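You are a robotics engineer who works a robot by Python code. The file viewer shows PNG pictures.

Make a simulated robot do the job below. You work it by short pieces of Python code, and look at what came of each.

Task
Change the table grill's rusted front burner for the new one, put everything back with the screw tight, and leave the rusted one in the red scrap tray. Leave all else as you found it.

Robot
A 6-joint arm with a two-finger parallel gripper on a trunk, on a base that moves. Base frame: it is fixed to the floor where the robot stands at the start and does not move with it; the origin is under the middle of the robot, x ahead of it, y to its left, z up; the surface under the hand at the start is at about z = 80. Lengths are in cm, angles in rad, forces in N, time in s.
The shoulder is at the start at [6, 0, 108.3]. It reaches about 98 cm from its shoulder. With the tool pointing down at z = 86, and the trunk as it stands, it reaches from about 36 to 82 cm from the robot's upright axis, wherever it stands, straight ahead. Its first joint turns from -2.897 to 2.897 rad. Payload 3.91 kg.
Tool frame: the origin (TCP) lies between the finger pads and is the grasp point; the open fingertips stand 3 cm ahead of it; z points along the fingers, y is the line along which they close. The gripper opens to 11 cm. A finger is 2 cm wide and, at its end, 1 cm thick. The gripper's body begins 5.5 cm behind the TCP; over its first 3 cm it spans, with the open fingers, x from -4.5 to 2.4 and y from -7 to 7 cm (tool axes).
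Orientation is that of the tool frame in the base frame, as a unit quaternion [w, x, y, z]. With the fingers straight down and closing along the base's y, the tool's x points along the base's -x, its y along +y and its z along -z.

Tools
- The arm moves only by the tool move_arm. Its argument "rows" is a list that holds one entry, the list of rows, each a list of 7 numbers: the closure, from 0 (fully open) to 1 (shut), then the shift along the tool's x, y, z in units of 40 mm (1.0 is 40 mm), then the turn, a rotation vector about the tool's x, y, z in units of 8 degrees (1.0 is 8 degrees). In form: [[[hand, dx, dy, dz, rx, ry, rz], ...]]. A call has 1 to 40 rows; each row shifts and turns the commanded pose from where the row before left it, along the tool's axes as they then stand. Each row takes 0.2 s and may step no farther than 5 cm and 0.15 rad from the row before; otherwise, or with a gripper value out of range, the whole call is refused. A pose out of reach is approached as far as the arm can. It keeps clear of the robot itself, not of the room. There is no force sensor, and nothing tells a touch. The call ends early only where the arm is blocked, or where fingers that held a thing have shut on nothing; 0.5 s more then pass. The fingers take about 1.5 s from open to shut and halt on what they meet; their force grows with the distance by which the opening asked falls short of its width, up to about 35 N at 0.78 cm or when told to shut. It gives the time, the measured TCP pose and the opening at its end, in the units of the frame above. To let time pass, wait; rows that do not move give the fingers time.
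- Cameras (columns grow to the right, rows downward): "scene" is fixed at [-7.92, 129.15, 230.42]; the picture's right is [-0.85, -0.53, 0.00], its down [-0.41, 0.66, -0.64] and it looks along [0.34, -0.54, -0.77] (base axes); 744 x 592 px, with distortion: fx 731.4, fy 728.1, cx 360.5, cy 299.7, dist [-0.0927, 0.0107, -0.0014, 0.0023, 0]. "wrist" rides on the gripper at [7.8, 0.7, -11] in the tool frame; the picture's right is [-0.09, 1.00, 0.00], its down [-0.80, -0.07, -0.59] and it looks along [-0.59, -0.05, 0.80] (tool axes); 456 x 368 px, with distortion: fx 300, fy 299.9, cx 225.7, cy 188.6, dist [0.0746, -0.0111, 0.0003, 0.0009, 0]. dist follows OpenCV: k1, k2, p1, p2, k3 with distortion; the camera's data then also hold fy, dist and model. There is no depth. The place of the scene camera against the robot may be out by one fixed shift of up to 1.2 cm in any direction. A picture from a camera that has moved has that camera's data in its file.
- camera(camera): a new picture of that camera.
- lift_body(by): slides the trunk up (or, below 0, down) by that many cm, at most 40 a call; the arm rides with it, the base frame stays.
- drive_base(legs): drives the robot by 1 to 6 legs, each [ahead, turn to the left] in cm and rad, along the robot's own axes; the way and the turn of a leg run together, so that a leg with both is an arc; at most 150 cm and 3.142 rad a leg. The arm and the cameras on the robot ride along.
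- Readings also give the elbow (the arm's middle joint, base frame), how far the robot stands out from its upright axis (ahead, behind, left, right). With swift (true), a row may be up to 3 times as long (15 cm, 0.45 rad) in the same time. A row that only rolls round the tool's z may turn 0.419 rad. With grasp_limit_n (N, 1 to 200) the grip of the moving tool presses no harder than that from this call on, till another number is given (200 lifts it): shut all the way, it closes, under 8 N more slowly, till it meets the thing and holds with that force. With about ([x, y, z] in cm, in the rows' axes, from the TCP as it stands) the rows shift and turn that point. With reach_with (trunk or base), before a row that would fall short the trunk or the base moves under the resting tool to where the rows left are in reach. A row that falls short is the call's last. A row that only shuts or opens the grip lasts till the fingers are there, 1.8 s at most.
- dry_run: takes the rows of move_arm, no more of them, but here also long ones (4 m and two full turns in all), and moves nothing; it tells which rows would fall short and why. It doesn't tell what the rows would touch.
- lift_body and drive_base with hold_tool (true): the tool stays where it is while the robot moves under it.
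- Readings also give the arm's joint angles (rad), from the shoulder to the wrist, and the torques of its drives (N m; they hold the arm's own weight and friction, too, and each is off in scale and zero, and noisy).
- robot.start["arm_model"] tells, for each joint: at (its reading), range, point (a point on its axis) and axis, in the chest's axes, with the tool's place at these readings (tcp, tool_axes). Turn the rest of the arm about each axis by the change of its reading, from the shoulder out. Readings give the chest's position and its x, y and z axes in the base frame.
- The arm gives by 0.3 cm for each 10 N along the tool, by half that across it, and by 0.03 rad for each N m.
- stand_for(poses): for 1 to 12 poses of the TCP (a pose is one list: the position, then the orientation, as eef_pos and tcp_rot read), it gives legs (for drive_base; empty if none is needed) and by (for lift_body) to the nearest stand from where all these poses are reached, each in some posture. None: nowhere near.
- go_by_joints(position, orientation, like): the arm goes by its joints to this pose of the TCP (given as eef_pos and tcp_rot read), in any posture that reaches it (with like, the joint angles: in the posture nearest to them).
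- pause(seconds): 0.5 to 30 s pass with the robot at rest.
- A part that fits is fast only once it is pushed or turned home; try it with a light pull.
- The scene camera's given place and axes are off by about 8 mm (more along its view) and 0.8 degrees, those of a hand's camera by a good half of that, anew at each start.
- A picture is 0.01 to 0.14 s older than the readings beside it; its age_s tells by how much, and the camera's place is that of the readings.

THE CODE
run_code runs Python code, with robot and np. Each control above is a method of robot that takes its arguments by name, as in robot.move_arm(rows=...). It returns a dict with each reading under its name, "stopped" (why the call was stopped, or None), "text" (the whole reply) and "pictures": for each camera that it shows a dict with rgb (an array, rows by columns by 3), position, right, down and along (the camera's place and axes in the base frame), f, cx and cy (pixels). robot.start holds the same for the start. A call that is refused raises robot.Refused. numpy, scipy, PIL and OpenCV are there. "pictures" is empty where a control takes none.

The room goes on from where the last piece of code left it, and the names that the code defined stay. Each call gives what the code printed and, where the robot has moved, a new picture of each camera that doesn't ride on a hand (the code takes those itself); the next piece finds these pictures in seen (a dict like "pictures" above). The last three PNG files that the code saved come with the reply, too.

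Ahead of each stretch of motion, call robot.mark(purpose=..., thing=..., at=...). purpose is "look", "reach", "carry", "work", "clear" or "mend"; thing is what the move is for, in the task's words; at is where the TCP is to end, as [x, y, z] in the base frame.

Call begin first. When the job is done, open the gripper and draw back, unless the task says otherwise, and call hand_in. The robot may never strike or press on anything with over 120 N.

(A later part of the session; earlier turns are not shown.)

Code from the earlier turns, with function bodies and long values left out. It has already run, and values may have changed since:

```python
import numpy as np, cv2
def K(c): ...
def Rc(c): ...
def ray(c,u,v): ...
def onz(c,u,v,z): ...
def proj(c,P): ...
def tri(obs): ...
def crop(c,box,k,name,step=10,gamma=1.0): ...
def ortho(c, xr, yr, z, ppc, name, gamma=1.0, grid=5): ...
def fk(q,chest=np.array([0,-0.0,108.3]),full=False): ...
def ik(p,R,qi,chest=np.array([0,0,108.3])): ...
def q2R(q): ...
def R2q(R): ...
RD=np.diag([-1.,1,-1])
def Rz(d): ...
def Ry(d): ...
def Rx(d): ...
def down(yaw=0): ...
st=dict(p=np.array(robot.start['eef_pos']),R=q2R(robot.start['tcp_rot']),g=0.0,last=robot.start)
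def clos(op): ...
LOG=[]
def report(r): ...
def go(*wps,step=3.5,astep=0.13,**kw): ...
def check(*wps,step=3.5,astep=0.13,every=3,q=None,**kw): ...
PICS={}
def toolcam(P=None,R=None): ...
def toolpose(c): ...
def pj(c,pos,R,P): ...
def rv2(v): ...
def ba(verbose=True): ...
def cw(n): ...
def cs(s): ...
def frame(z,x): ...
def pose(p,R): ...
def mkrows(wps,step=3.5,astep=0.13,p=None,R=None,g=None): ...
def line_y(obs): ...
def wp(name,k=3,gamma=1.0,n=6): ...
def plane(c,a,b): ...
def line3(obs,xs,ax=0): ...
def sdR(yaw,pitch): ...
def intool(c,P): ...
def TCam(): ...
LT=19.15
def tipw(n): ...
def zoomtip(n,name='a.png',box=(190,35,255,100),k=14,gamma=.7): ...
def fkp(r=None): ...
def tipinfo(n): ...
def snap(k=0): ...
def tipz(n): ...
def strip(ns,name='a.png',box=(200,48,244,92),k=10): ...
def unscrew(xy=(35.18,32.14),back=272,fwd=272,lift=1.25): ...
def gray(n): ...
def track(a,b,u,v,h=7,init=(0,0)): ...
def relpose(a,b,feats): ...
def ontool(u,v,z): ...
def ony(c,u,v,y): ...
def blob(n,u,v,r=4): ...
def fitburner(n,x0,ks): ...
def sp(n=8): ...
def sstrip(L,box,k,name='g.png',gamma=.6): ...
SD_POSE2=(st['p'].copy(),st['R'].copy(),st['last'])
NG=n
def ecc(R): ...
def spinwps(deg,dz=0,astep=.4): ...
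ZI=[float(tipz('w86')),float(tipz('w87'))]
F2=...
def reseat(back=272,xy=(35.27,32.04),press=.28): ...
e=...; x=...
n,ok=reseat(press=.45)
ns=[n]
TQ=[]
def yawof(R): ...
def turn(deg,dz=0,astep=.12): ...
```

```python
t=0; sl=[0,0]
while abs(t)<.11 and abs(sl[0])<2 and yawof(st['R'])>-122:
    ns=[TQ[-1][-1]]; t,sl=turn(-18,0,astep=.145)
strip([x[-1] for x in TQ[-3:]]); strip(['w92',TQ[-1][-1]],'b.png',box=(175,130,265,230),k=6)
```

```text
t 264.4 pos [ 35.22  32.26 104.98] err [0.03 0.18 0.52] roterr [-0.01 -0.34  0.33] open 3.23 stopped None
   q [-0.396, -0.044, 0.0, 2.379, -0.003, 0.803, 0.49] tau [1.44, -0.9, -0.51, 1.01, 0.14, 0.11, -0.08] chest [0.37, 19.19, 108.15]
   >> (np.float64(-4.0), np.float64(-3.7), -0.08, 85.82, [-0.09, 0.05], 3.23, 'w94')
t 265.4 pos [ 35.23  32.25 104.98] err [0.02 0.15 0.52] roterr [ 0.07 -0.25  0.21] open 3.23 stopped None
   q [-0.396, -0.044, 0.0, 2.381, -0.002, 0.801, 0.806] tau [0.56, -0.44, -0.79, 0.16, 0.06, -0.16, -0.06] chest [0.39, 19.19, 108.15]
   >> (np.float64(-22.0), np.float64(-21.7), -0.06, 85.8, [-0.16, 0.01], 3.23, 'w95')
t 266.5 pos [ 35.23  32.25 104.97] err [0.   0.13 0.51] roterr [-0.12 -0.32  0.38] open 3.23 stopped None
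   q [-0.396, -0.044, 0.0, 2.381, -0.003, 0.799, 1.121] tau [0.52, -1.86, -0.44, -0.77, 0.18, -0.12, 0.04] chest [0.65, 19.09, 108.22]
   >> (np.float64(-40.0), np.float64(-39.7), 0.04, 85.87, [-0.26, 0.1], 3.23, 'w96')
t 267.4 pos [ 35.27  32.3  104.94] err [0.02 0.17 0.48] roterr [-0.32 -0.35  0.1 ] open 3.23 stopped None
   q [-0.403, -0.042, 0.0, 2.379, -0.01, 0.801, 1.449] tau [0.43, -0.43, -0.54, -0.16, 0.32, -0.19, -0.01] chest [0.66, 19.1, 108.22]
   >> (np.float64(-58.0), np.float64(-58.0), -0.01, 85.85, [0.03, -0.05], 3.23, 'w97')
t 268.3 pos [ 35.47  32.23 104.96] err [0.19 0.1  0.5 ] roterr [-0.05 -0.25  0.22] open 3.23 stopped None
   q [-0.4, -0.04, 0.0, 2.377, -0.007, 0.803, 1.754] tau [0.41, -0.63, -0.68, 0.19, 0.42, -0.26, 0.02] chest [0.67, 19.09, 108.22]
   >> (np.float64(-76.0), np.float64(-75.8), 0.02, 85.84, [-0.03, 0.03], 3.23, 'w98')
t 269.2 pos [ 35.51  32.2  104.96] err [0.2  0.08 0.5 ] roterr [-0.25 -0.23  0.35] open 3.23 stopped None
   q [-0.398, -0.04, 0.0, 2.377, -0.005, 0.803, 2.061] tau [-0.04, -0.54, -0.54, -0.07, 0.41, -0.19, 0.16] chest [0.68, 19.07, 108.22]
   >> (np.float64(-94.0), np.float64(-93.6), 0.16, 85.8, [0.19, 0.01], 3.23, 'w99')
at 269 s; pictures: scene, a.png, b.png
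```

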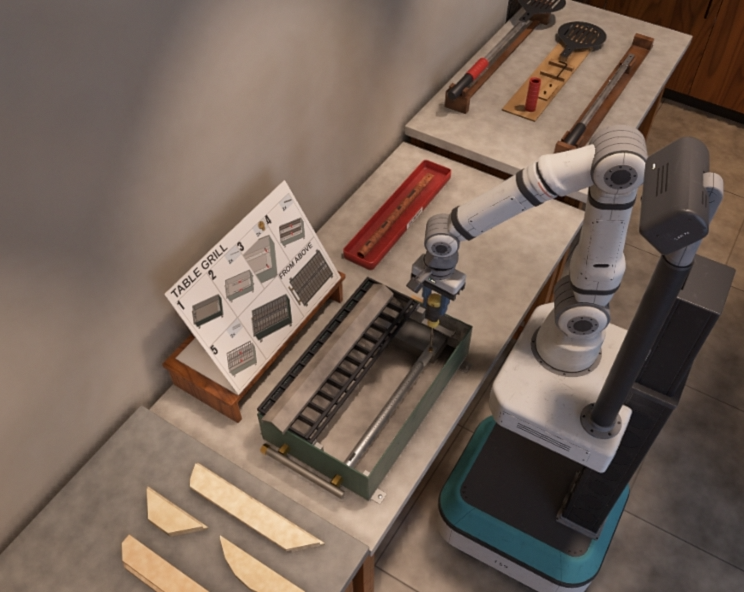

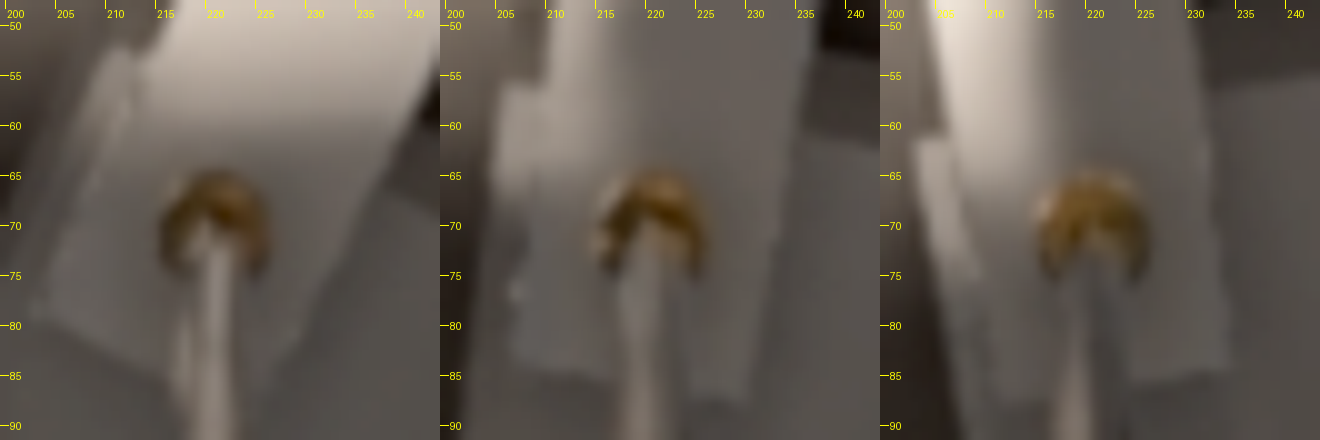

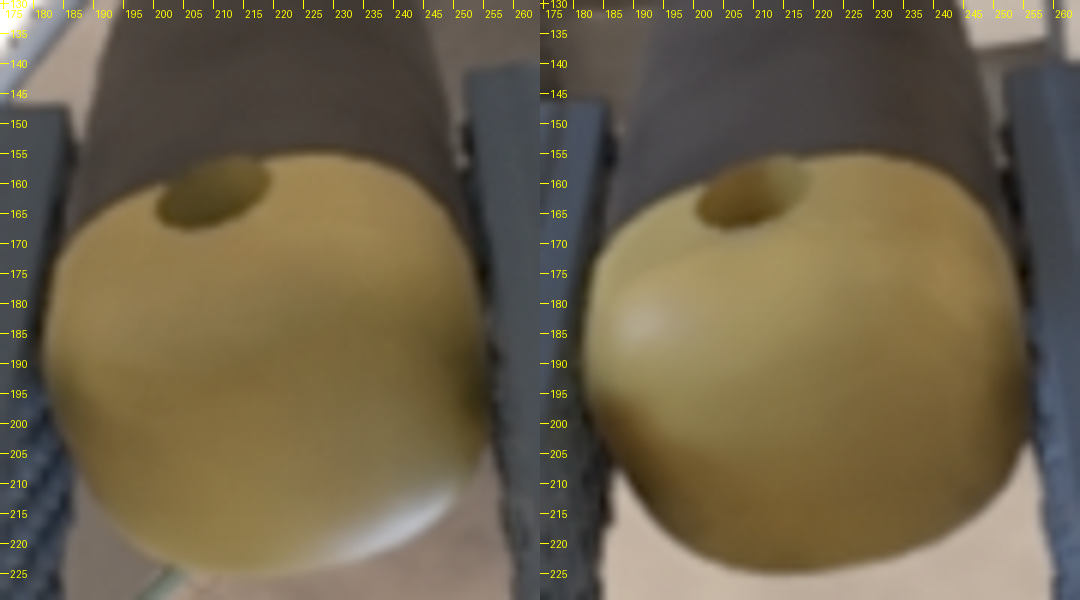

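```python
ns=['w99']
while abs(t)<.55 and abs(sl[0])<1.5 and TQ[-1][3]<85.95 and yawof(st['R'])>-130:
    t,sl=turn(-7,-.02,astep=.07)
strip([x[-1] for x in TQ[-3:]]); strip(['w99',TQ[-1][-1]],'b.png',box=(175,130,265,230),k=6)
```

```text
t 270.0 pos [ 35.48  32.25 104.96] err [0.16 0.14 0.52] roterr [-0.19 -0.31  0.2 ] open 3.23 stopped None
   q [-0.401, -0.038, 0.0, 2.377, -0.009, 0.803, 2.194] tau [0.18, -1.29, -0.46, 0.19, 0.67, -0.3, 0.05] chest [0.67, 19.08, 108.22]
   >> (np.float64(-101.0), np.float64(-100.8), 0.05, 85.79, [0.11, -0.07], 3.23, 'w100')
t 270.6 pos [ 35.48  32.27 104.96] err [0.16 0.16 0.54] roterr [-0.37 -0.27  0.91] open 3.23 stopped None
   q [-0.401, -0.04, 0.0, 2.377, -0.01, 0.803, 2.307] tau [0.95, -2.51, -0.75, -0.73, 0.53, -0.11, 0.12] chest [0.67, 19.11, 108.21]
   >> (np.float64(-108.0), np.float64(-107.1), 0.12, 85.83, [0.11, -0.02], 3.23, 'w101')
t 271.4 pos [ 35.49  32.26 104.96] err [0.16 0.16 0.56] roterr [-0.32 -0.34  0.76] open 3.23 stopped None
   q [-0.401, -0.038, 0.0, 2.375, -0.01, 0.803, 2.433] tau [1.35, -1.08, -0.73, 0.22, 0.67, -0.27, 0.25] chest [0.66, 19.1, 108.22]
   >> (np.float64(-115.0), np.float64(-114.3), 0.25, 85.84, [0.08, -0.03], 3.23, 'w102')
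t 272.3 pos [ 35.36  32.3  104.93] err [0.02 0.21 0.55] roterr [-0.25 -0.27  0.67] open 3.23 stopped None
   q [-0.4, -0.038, 0.0, 2.375, -0.007, 0.803, 2.55] tau [1.07, 0.3, -0.27, 0.67, 0.85, -0.27, 0.3] chest [0.66, 19.08, 108.22]
   >> (np.float64(-122.0), np.float64(-121.3), 0.3, 85.84, [0.44, -0.17], 3.23, 'w103')
t 272.9 pos [ 35.35  32.35 104.92] err [0.   0.27 0.56] roterr [-0.32 -0.4   1.21] open 3.23 stopped None
   q [-0.401, -0.037, 0.0, 2.375, -0.012, 0.803, 2.667] tau [1.36, 0.3, -0.44, 0.69, 0.93, -0.32, 0.35] chest [0.64, 19.1, 108.22]
   >> (np.float64(-129.0), np.float64(-127.8), 0.35, 85.81, [0.85, -0.32], 3.23, 'w104')
t 273.7 pos [ 35.41  32.28 104.92] err [0.06 0.2  0.58] roterr [-0.11 -0.04  1.03] open 3.23 stopped None
   q [-0.396, -0.037, 0.0, 2.374, -0.005, 0.805, 2.782] tau [1.69, -0.37, -0.56, 0.13, 0.64, -0.45, 0.49] chest [0.66, 19.1, 108.21]
   >> (np.float64(-136.0), np.float64(-134.9), 0.49, 85.81, [1.29, -0.44], 3.23, 'w105')
at 274 s; pictures: scene, a.png, b.png
```

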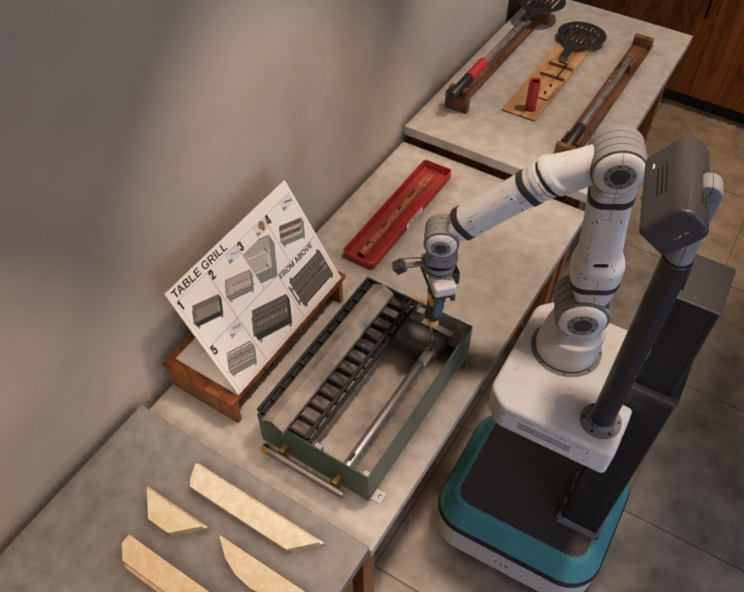

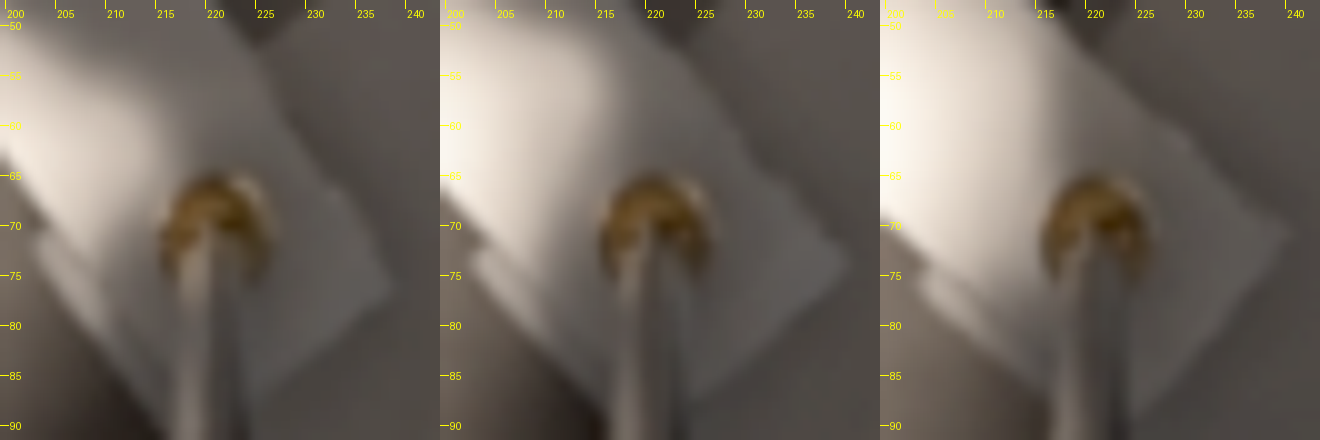

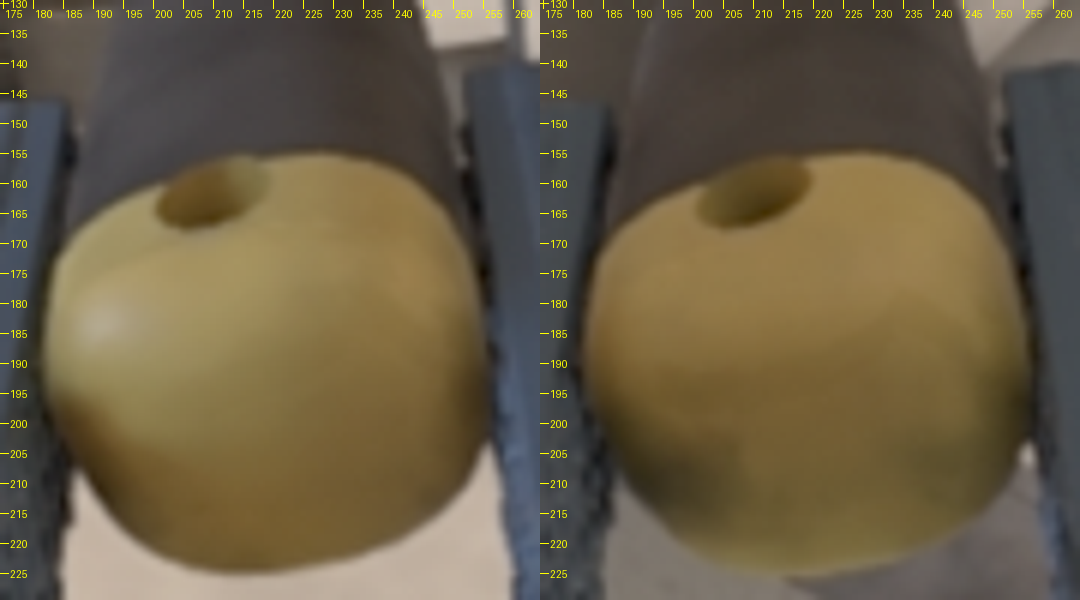

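```python
ns=['w105']
t,sl=turn(-10,-.03,astep=.06)
strip([x[-1] for x in TQ[-3:]]); strip(['w105',TQ[-1][-1]],'b.png',box=(175,130,265,230),k=6)
x,e=relpose('w87','w105',F2); print(np.round(x,3).tolist(),e)
```

```text
t 274.5 pos [ 35.39  32.28 104.92] err [0.03 0.22 0.61] roterr [-0.22 -0.07  1.64] open 3.23 stopped None
   q [-0.398, -0.037, 0.0, 2.374, -0.007, 0.805, 2.951] tau [1.2, 0.14, -0.32, 0.28, 0.58, -0.33, 0.63] chest [0.65, 19.09, 108.22]
   >> (np.float64(-146.0), np.float64(-144.4), 0.63, 85.82, [-0.19, -0.02], 3.23, 'w106')
[-0.046, 0.043, 0.162, 1.786, -1.401, 0.702] 4.871312870705416
at 275 s; pictures: scene, a.png, b.png
```

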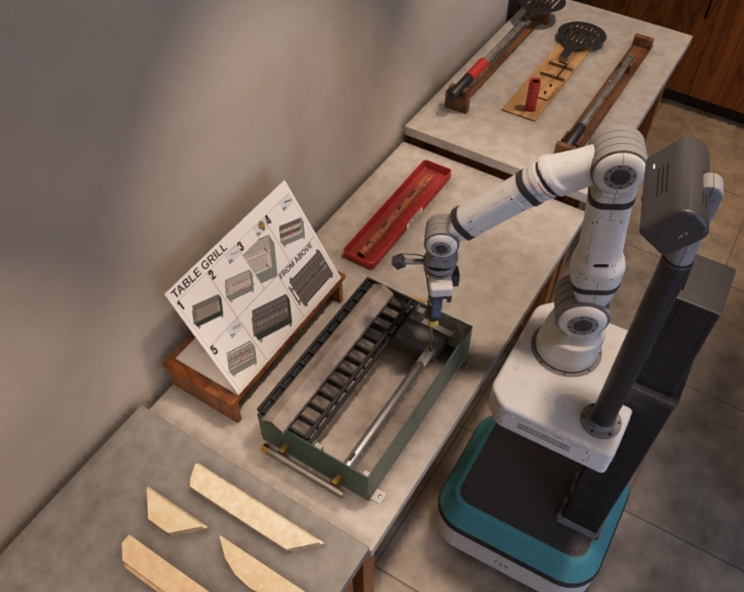

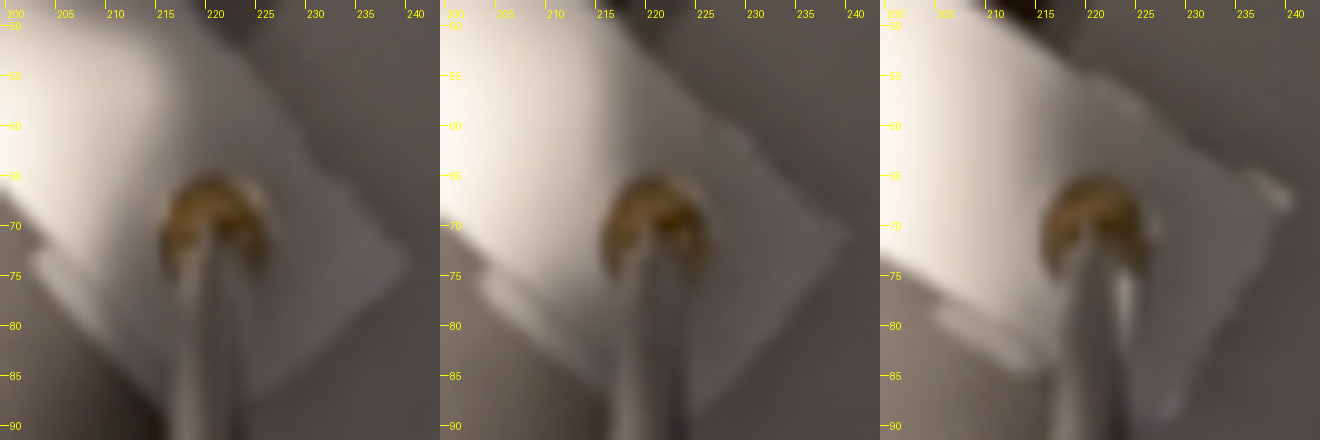

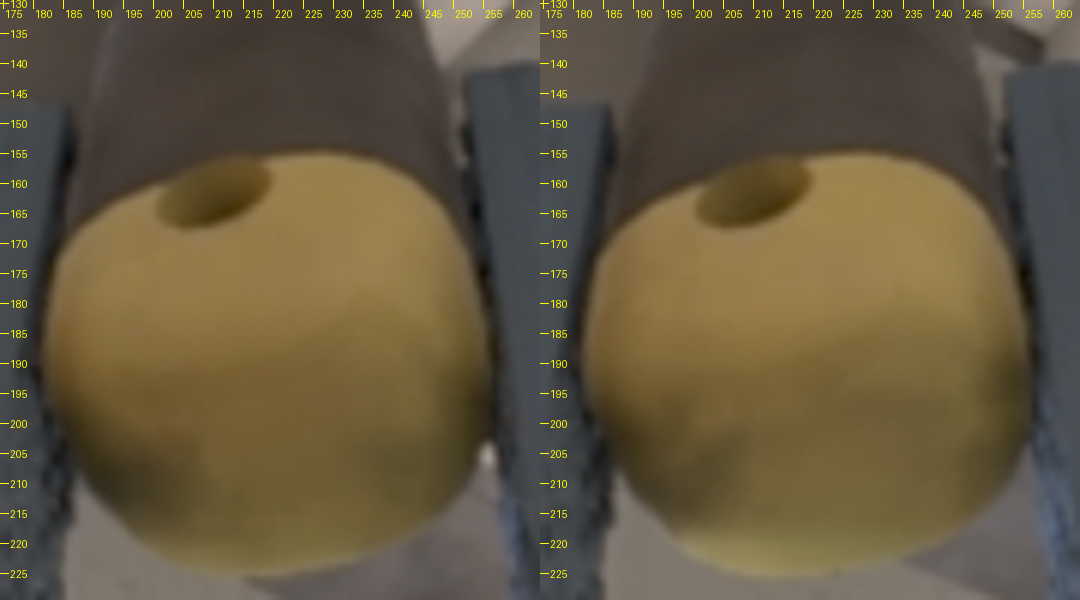

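```python
ZI.append(85.81)
back=93.5; R1=Rz(back)@st['R']; p=np.array([35.25,32.04,ZI[-1]+LT-.4])-ecc(R1)
go(dict(spin=3,ein=False,eout=False),dict(p=[st['p'][0],st['p'][1],ZI[-1]+LT+1.0],step=.6,ein=True,eout=True),dict(spin=back-3,astep=.41,ein=True,eout=True),dict(p=p+[0,0,1.0],step=.3),dict(p=p,step=.28))
n=snap(); tipinfo(n); ok=tipz(n)<ZI[-1]+.13; print(ok); ns=[n]
if ok:
    t,sl=turn(-4,-.4,astep=.04)
    k=0
    while abs(t)<.82 and abs(sl[0])<1.5 and TQ[-1][3]<85.92 and k<4:
        ns=[TQ[-1][-1]]; t,sl=turn(-6,0,astep=.06); k+=1
strip([n]+[x[-1] for x in TQ[-2:]]); strip([n,TQ[-1][-1]],'b.png',box=(175,130,265,230),k=6)
```

```text
t 278.5 pos [ 35.2   32.4  104.96] err [-0.02  0.28  0.4 ] roterr [-0.41 -0.31  0.29] open 3.23 stopped None
   q [-0.407, -0.038, 0.0, 2.375, -0.012, 0.805, 1.354] tau [0.03, -0.86, -0.36, -0.35, 0.55, -0.25, 0.04] chest [0.68, 19.1, 108.24]
w107 tip [35.33 32.21 85.82] fk tip [35.44 32.17 85.83] cmd tip [35.25 32.04 85.41] screw px [220.98  73.03]
True
t 279.2 pos [ 35.27  32.31 105.  ] err [0.04 0.18 0.84] roterr [-0.41 -0.04  1.47] open 3.23 stopped None
   q [-0.4, -0.035, 0.0, 2.374, -0.005, 0.805, 1.391] tau [1.41, 0.87, -0.56, 1.52, 1.07, -0.37, 0.57] chest [0.63, 19.08, 108.24]
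   >> (np.float64(-56.5), np.float64(-55.0), 0.57, 85.85, [0.05, -0.02], 3.23, 'w108')
t 279.8 pos [ 35.28  32.38 104.88] err [0.04 0.25 0.72] roterr [-0.47 -0.12  1.83] open 3.23 stopped None
   q [-0.403, -0.035, 0.0, 2.372, -0.009, 0.806, 1.497] tau [0.58, 1.27, -0.43, 1.76, 0.98, -0.48, 0.68] chest [0.64, 19.08, 108.22]
   >> (np.float64(-62.5), np.float64(-60.7), 0.68, 85.81, [-0.09, 0.01], 3.23, 'w109')
t 280.5 pos [ 35.33  32.3  105.08] err [0.08 0.17 0.92] roterr [-0.19 -0.28  1.76] open 3.23 stopped None
   q [-0.401, -0.04, 0.0, 2.377, -0.007, 0.801, 1.597] tau [1.61, 0.56, -0.37, 2.06, 0.78, -0.26, 0.79] chest [0.64, 19.1, 108.22]
   >> (np.float64(-68.5), np.float64(-66.7), 0.79, 85.86, [0.01, -0.01], 3.23, 'w110')
t 281.4 pos [ 35.23  32.42 104.93] err [-0.03  0.29  0.77] roterr [-0.12 -0.34  1.75] open 3.26 stopped None
   q [-0.403, -0.04, 0.0, 2.377, -0.007, 0.801, 1.705] tau [1.89, -0.05, -0.38, 2.13, 1.2, -0.25, 0.75] chest [0.65, 19.08, 108.22]
   >> (np.float64(-74.5), np.float64(-72.8), 0.75, 85.82, [-0.11, -0.21], 3.26, 'w111')
t 282.4 pos [ 35.21  32.4  104.93] err [-0.06  0.27  0.77] roterr [-0.05 -0.41  2.11] open 3.26 stopped None
   q [-0.401, -0.042, 0.0, 2.379, -0.005, 0.798, 1.801] tau [1.58, 0.17, -0.48, 2.29, 0.79, 0.05, 0.94] chest [0.65, 19.1, 108.22]
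   >> (np.float64(-80.5), np.float64(-78.4), 0.94, 85.85, [-0.02, -0.06], 3.26, 'w112')
at 282 s; pictures: scene, a.png, b.png
```

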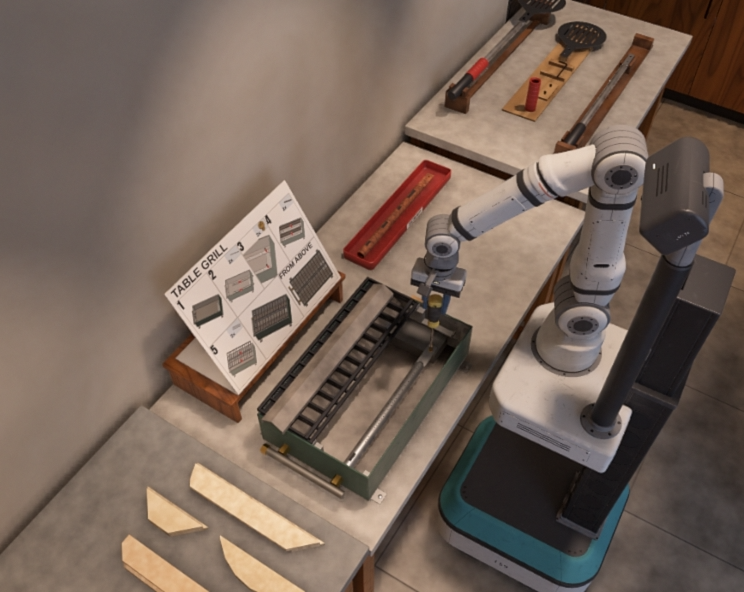

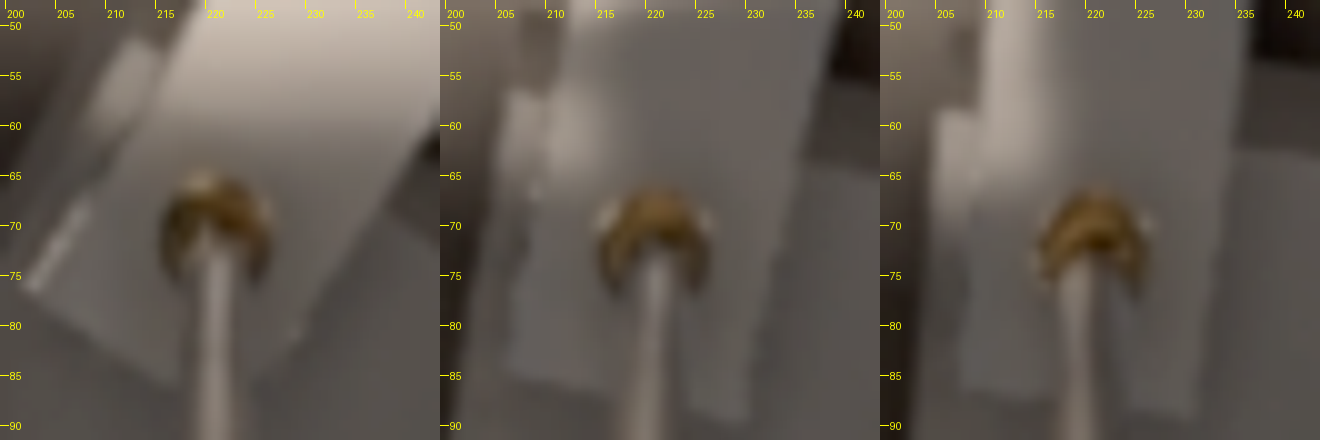

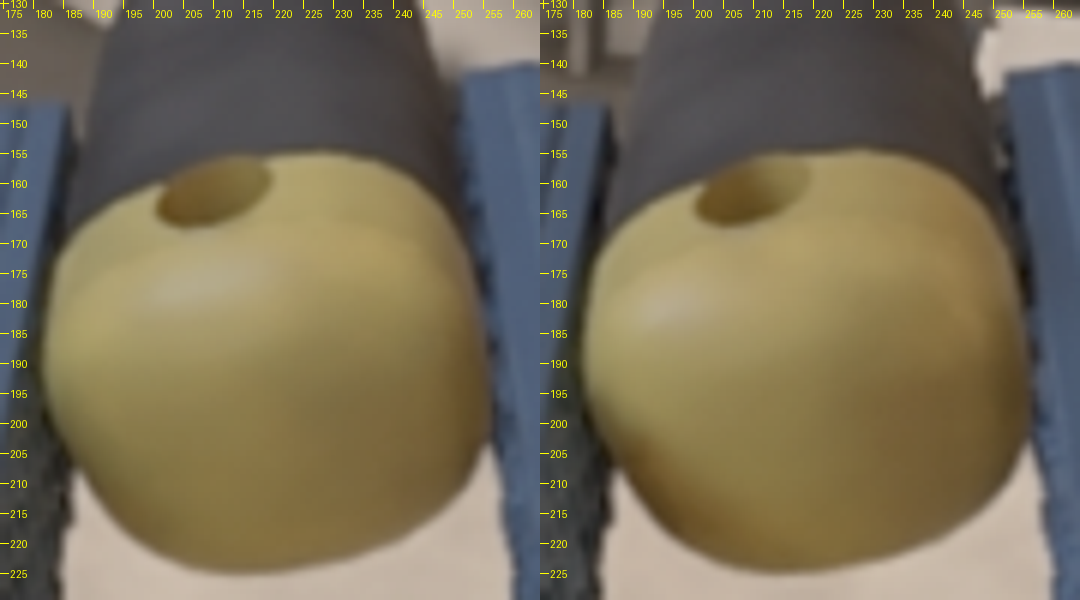

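```python
robot.mark(purpose='carry',thing='screwdriver',at=[26.0,-7.66,81.7])
go(dict(p=[35.27,32.2,104.7],spin=2.0,ein=False),dict(p=[35.25,32.25,107],step=1.5),dict(p=[35.3,32.1,114.5]))
n=snap(2); print(n)
P=[dict(p=[36,22,115],R=down(-105)),dict(p=[36,8,113],R=sdR(50,80)),dict(p=[30,-7,102],R=sdR(24,45)),dict(p=[25.7,-7.65,87.5],R=sdR(7,7))]
check(*P)
print(robot.dry_run(rows=[mkrows(P)[0]])['text'])
```

```text
t 284.1 pos [ 35.17  32.29 114.3 ] err [-0.13  0.19 -0.2 ] roterr [-0.07 -0.09  0.27] open 3.26 stopped None
   q [-0.403, -0.18, 0.0, 2.225, -0.003, 1.096, 1.799] tau [1.36, -6.25, -0.47, -7.44, 0.22, 0.0, -0.08] chest [0.66, 19.19, 108.3]
w113
0 [ 35.36  31.23 114.54] [-0.4  -0.18  0.    2.22  0.    1.1   1.81] 
3 [ 35.83  24.49 114.88] [-0.18 -0.23  0.    2.25  0.    1.12  1.9 ] 
6 [ 36.   16.4 114.2] [ 0.14 -0.24  0.    2.28  0.07  1.07  1.83] 
9 [ 36.   8. 113.] [ 0.48 -0.18  0.    2.27  0.2   1.02  1.69] 
12 [ 33.    0.5 107.5] [ 0.91 -0.07  0.    2.41  0.64  0.88  1.14] 
15 [ 30.  -7. 102.] [1.27 0.21 0.   2.41 1.03 0.96 0.65] 
18 [27.83 -7.33 94.69] [1.46 0.56 0.   2.5  1.38 1.13 0.06] 
21 [25.92 -7.62 88.23] [ 1.6   0.96  0.    2.43  1.45  1.38 -0.25] 
22 [25.7  -7.65 87.5 ] [ 1.61  1.    0.    2.41  1.45  1.41 -0.28] 
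every row is in reach
at 284 s; pictures: scene, w113.png
```

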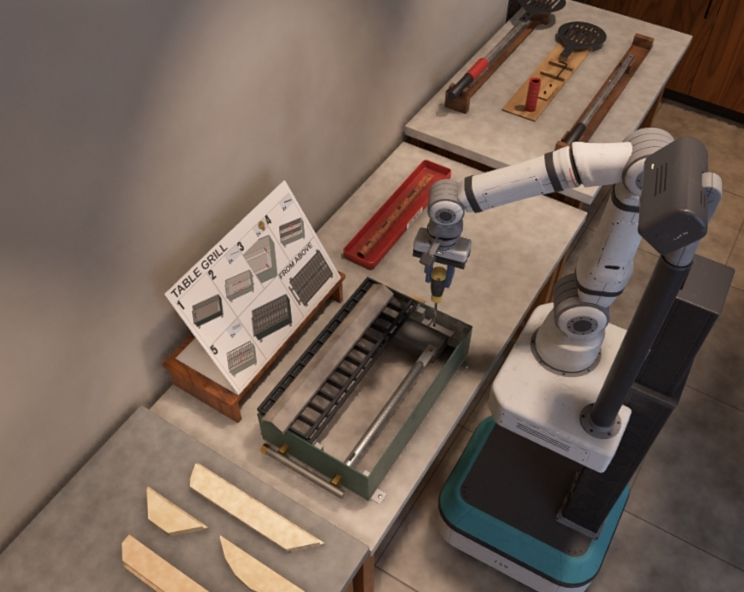

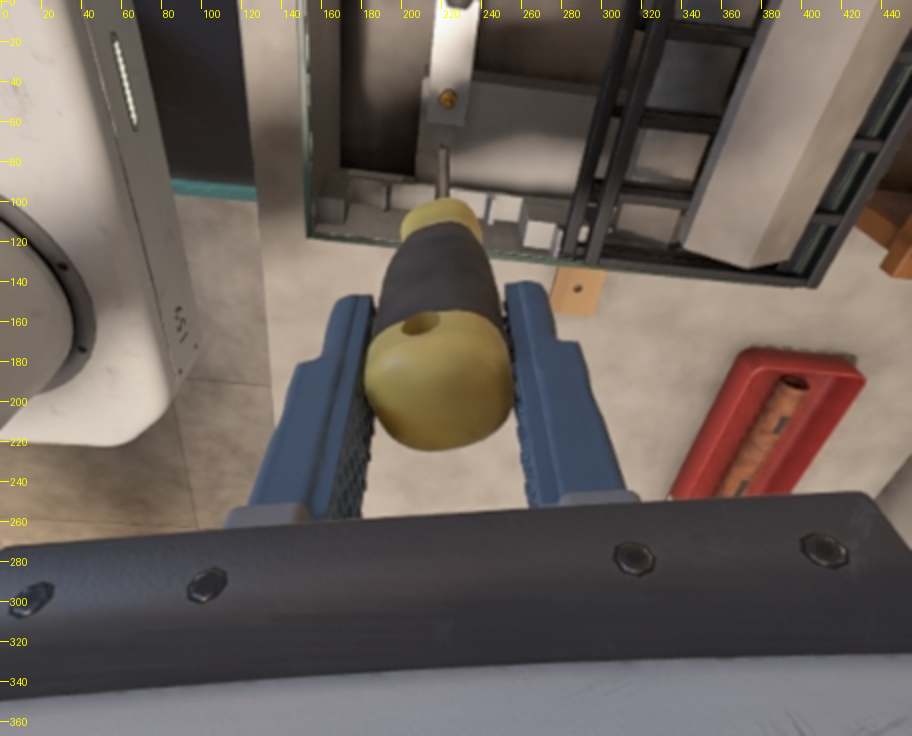

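```python
rows,poses=mkrows(P)
for p,R,g in poses[::2]: print(p, p+19.15*R[:,2])
go(*P,dict(p=np.array(SD_POSE2[0])+[-.1,0,1.4],R=SD_POSE2[1],step=2.0))
n=snap(2); print(n)
```

```text
[ 35.36  31.23 114.54] [35.36 31.23 95.39]
[ 35.65  26.99 114.75] [35.65 26.99 95.6 ]
[ 36.  22. 115.] [36.   22.   95.85]
[ 36.   16.4 114.2] [36.72 17.53 95.1 ]
[ 36.   10.8 113.4] [37.63 12.92 94.44]
[ 35.     5.5  111.17] [38.89  8.98 92.74]
[ 33.    0.5 107.5] [40.42  5.35 90.52]
[ 31.    -4.5  103.83] [41.8   0.98 89.  ]
[29.28 -7.11 99.56] [43.28 -1.85 87.61]
[27.83 -7.33 94.69] [44.5  -2.94 86.35]
[26.39 -7.55 89.82] [44.79 -4.47 85.49]
[25.7  -7.65 87.5 ] [44.57 -5.33 85.17]
t 289.7 pos [26.03 -7.58 82.64] err [ 0.13  0.08 -0.46] roterr [-0.28 -0.09  0.21] open 3.26 stopped None
   q [1.63, 1.182, 0.0, 2.306, 1.442, 1.468, -0.349] tau [1.26, -20.21, -0.45, 3.66, -0.49, 1.32, 0.06] chest [0.68, 19.17, 108.3]
w114
at 290 s; pictures: scene, w114.png
```

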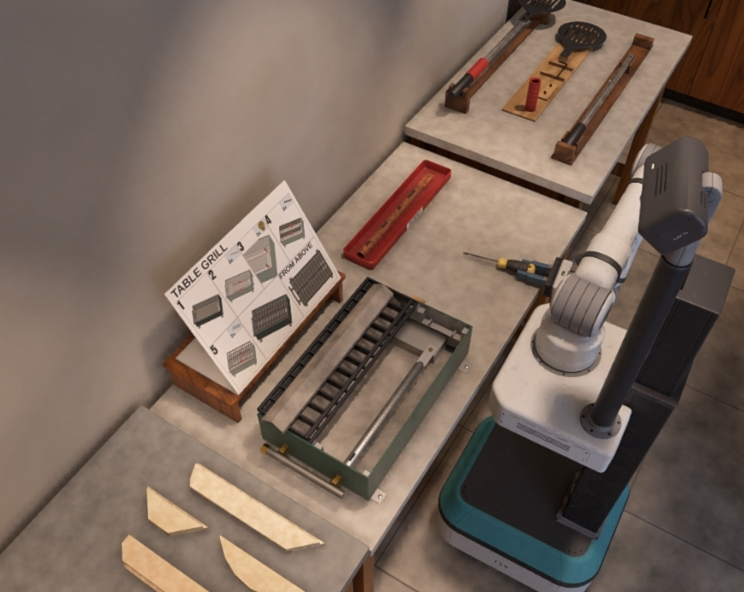

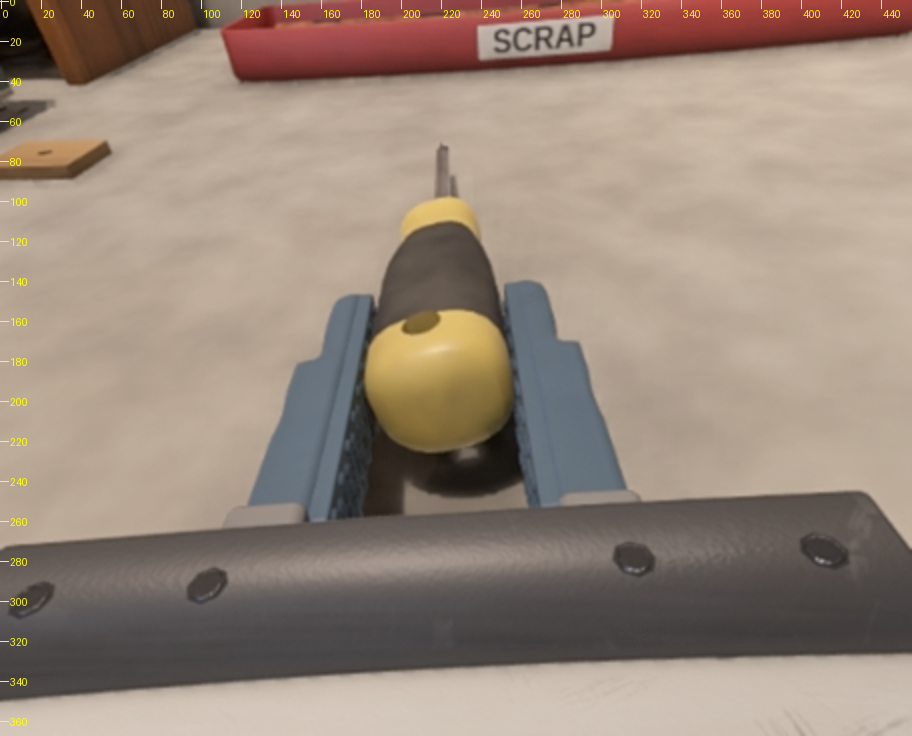

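```python
go(dict(p=[26.0,-7.67,81.88],step=0.6))
n=snap(2); print(n)
```

```text
t 291.0 pos [26.17 -7.48 81.64] err [ 0.17  0.19 -0.24] roterr [-0.28 -0.09  0.21] open 3.26 stopped None
   q [1.625, 1.213, 0.0, 2.286, 1.447, 1.468, -0.36] tau [0.29, -19.45, -0.54, 3.51, -0.27, 1.46, -0.04] chest [0.65, 19.18, 108.3]
w115
at 291 s; pictures: scene, w115.png
```

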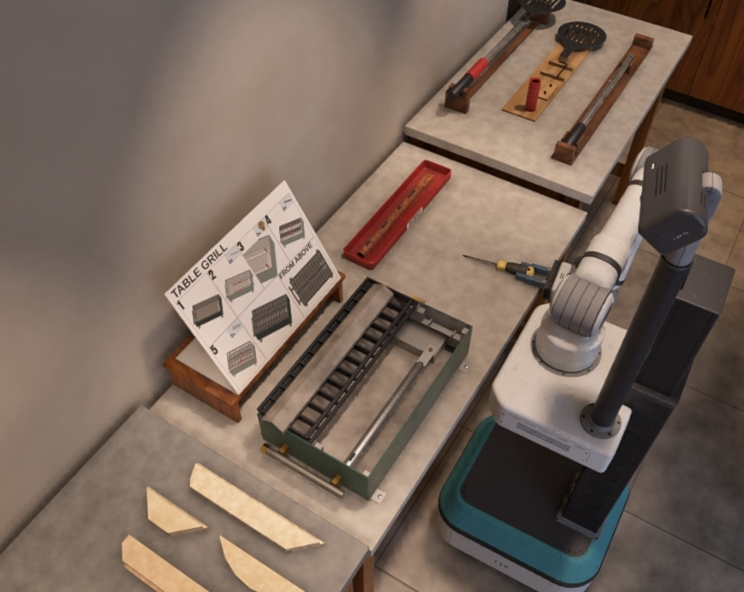

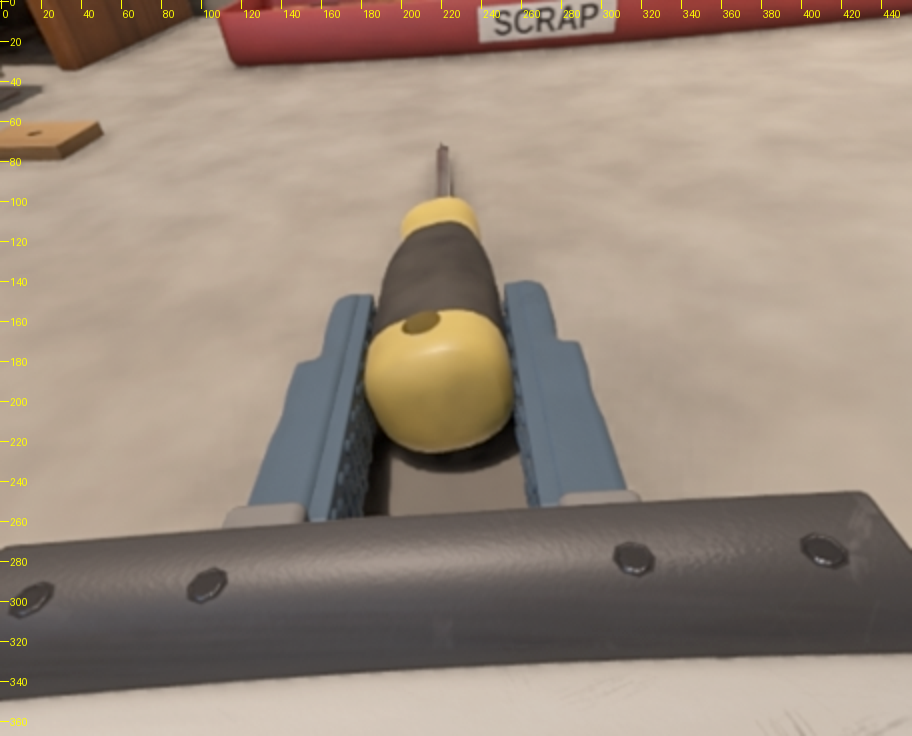

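```python
go(dict(p=[26.0,-7.67,81.7]))
robot.mark(purpose='clear',thing='screwdriver',at=[24.5,-7.8,86])
go(dict(g=clos(4.7)))
go(dict(p=[24.5,-7.8,86],R=sdR(7,7),step=2.0))
n=snap(2); print(n)
for k in ['w12','w13']:
    crop(PICS[k],(0,0,456,368),2,k+'_.png',step=20,gamma=.8); print(k,cw(k)['ep'])
```

```text
t 291.7 pos [26.18 -7.45 81.61] err [ 0.18  0.22 -0.09] roterr [-0.18 -0.57 -0.04] open 3.26 stopped None
   q [1.627, 1.223, 0.0, 2.279, 1.443, 1.477, -0.363] tau [1.32, -18.16, -0.48, 2.79, -0.15, 0.3, -0.06] chest [0.64, 19.19, 108.31]
t 292.5 pos [26.18 -7.42 81.44] err [ 0.18  0.25 -0.26] roterr [ 0.04 -0.07  0.2 ] open 4.74 stopped None
   q [1.627, 1.22, 0.0, 2.283, 1.447, 1.468, -0.358] tau [0.83, -19.86, -0.48, 3.9, -0.23, 1.1, -0.01] chest [0.65, 19.18, 108.3]
t 293.9 pos [24.8  -7.37 85.67] err [ 0.3   0.43 -0.33] roterr [-0.03 -0.1   0.31] open 4.74 stopped None
   q [1.67, 1.056, 0.0, 2.381, 1.414, 1.398, -0.295] tau [0.4, -18.31, -0.7, 3.19, -0.18, 1.25, -0.01] chest [0.65, 19.19, 108.3]
w116
w12 [51.29 50.86 96.74]
w13 [ 51.3   50.92 101.5 ]
at 294 s; pictures: scene, w116.png, w12_.png, w13_.png
```

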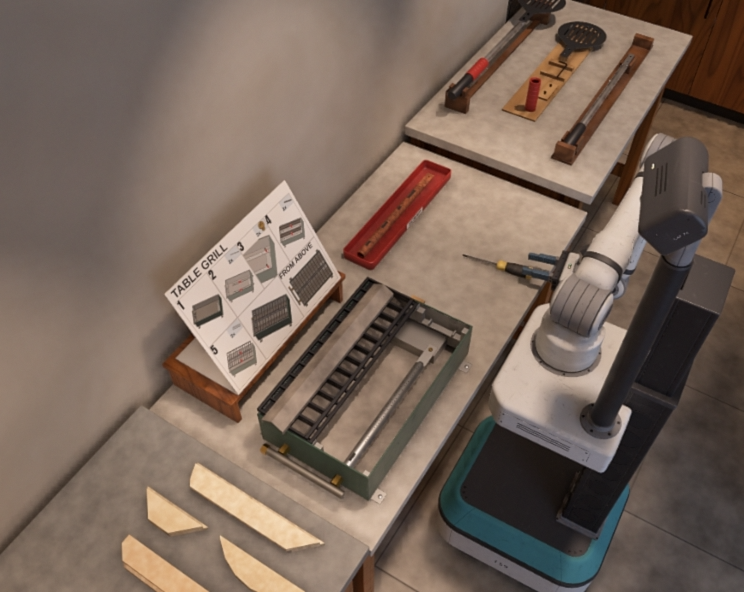

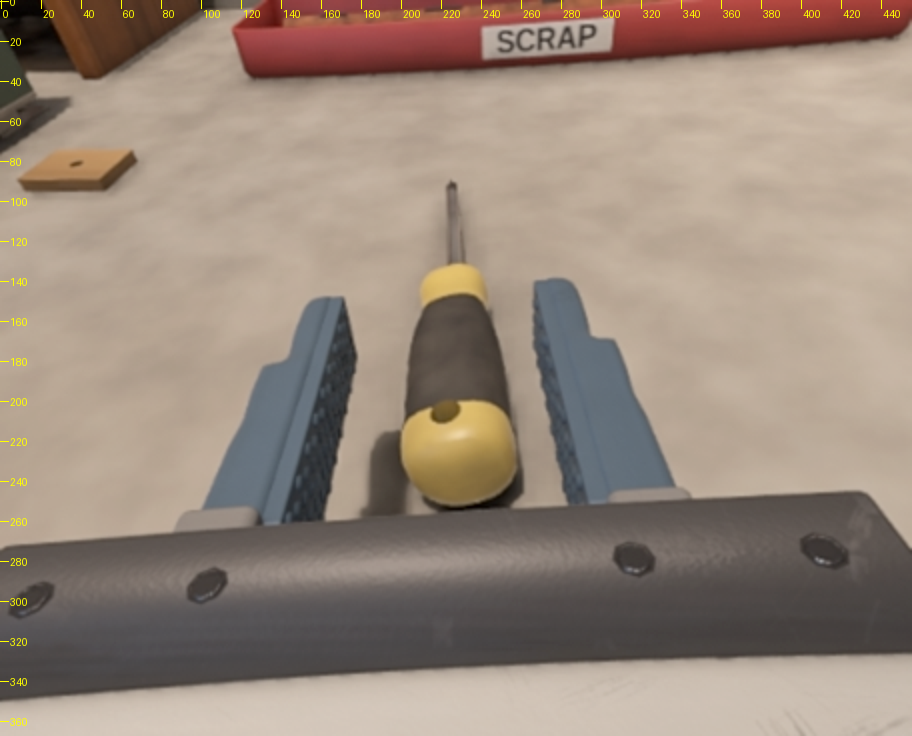

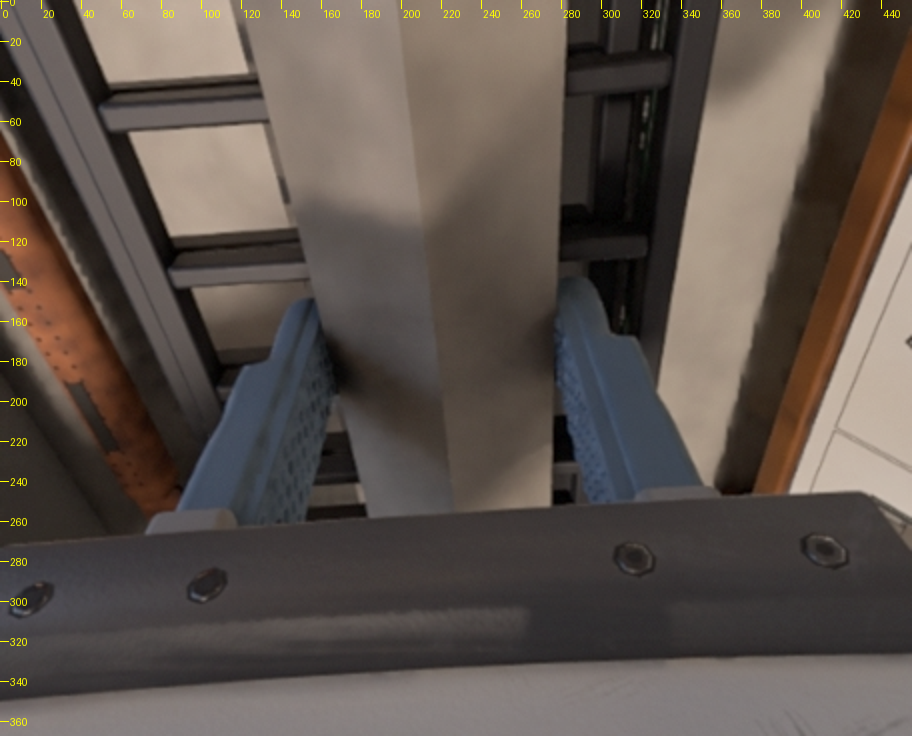

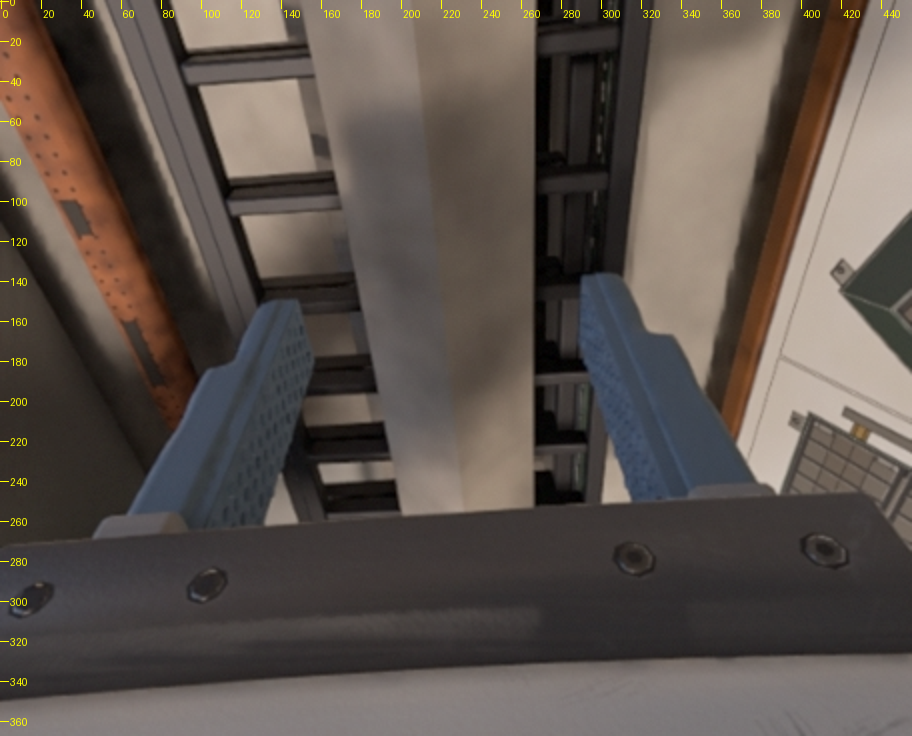

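```python
P=[dict(p=[30,-6,94],R=sdR(30,50),g=clos(7.3)),dict(p=[38.5,7,101],R=down(-90)),dict(p=[47,30,104],step=4.5),dict(p=[51.0,46,103],step=4.0),dict(p=[51.3,50.7,101.5],step=2.5)]
check(*P); print(robot.dry_run(rows=[mkrows(P)[0]])['text'])
robot.mark(purpose='reach',thing='heat tent',at=[51.3,50.75,96.7])
go(*P)
n=snap(2); print(n, cw(n)['ep'])
for k in ['w9','w10']:
    crop(PICS[k],(0,0,456,368),2,k+'_.png',step=20,gamma=.8); print(k,cw(k)['ep'])
```

```text
0 [24.77 -7.71 86.4 ] [ 1.63  1.01  0.    2.4   1.42  1.36 -0.27] 
3 [26.88 -7.02 89.46] [ 1.49  0.74  0.    2.46  1.4   1.11 -0.1 ] 
6 [29.22 -6.26 92.87] [1.29 0.47 0.   2.45 1.21 0.86 0.26] 
9 [31.7 -3.4 95.4] [1.06 0.3  0.   2.44 0.94 0.72 0.51] 
12 [34.25  0.5  97.5 ] [0.81 0.19 0.   2.43 0.64 0.63 0.72] 
15 [36.8  4.4 99.6] [0.54 0.12 0.   2.4  0.25 0.63 1.03] 
18 [ 39.92  10.83 101.5 ] [ 0.25  0.09  0.    2.34 -0.    0.7   1.32] 
21 [ 44.17  22.33 103.  ] [-0.08  0.14  0.    2.24  0.    0.77  1.65] 
24 [ 47.8  33.2 103.8] [-0.33  0.25  0.    2.06  0.    0.84  1.9 ] 
27 [ 50.2  42.8 103.2] [-0.5   0.38  0.    1.87  0.    0.89  2.07] 
30 [ 51.2   49.19 101.98] [-0.59  0.49  0.    1.74  0.    0.92  2.16] 
32 [ 51.3  50.7 101.5] [-0.61  0.51  0.    1.71  0.    0.92  2.19] 
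every row is in reach
t 300.9 pos [ 51.23  51.   101.33] err [-0.07  0.3  -0.17] roterr [-0.16 -0.16  0.08] open 7.34 stopped None
   q [-0.592, 0.513, 0.0, 1.709, -0.007, 0.918, 2.194] tau [0.31, -20.73, -0.7, -6.23, 0.27, -0.01, -0.03] chest [0.68, 19.2, 108.31]
w117 [ 51.28  51.08 101.34]
w9 [ 35.5   48.78 100.97]
w10 [35.44 48.88 90.82]
at 301 s; pictures: scene, w117.png, w9_.png, w10_.png
```

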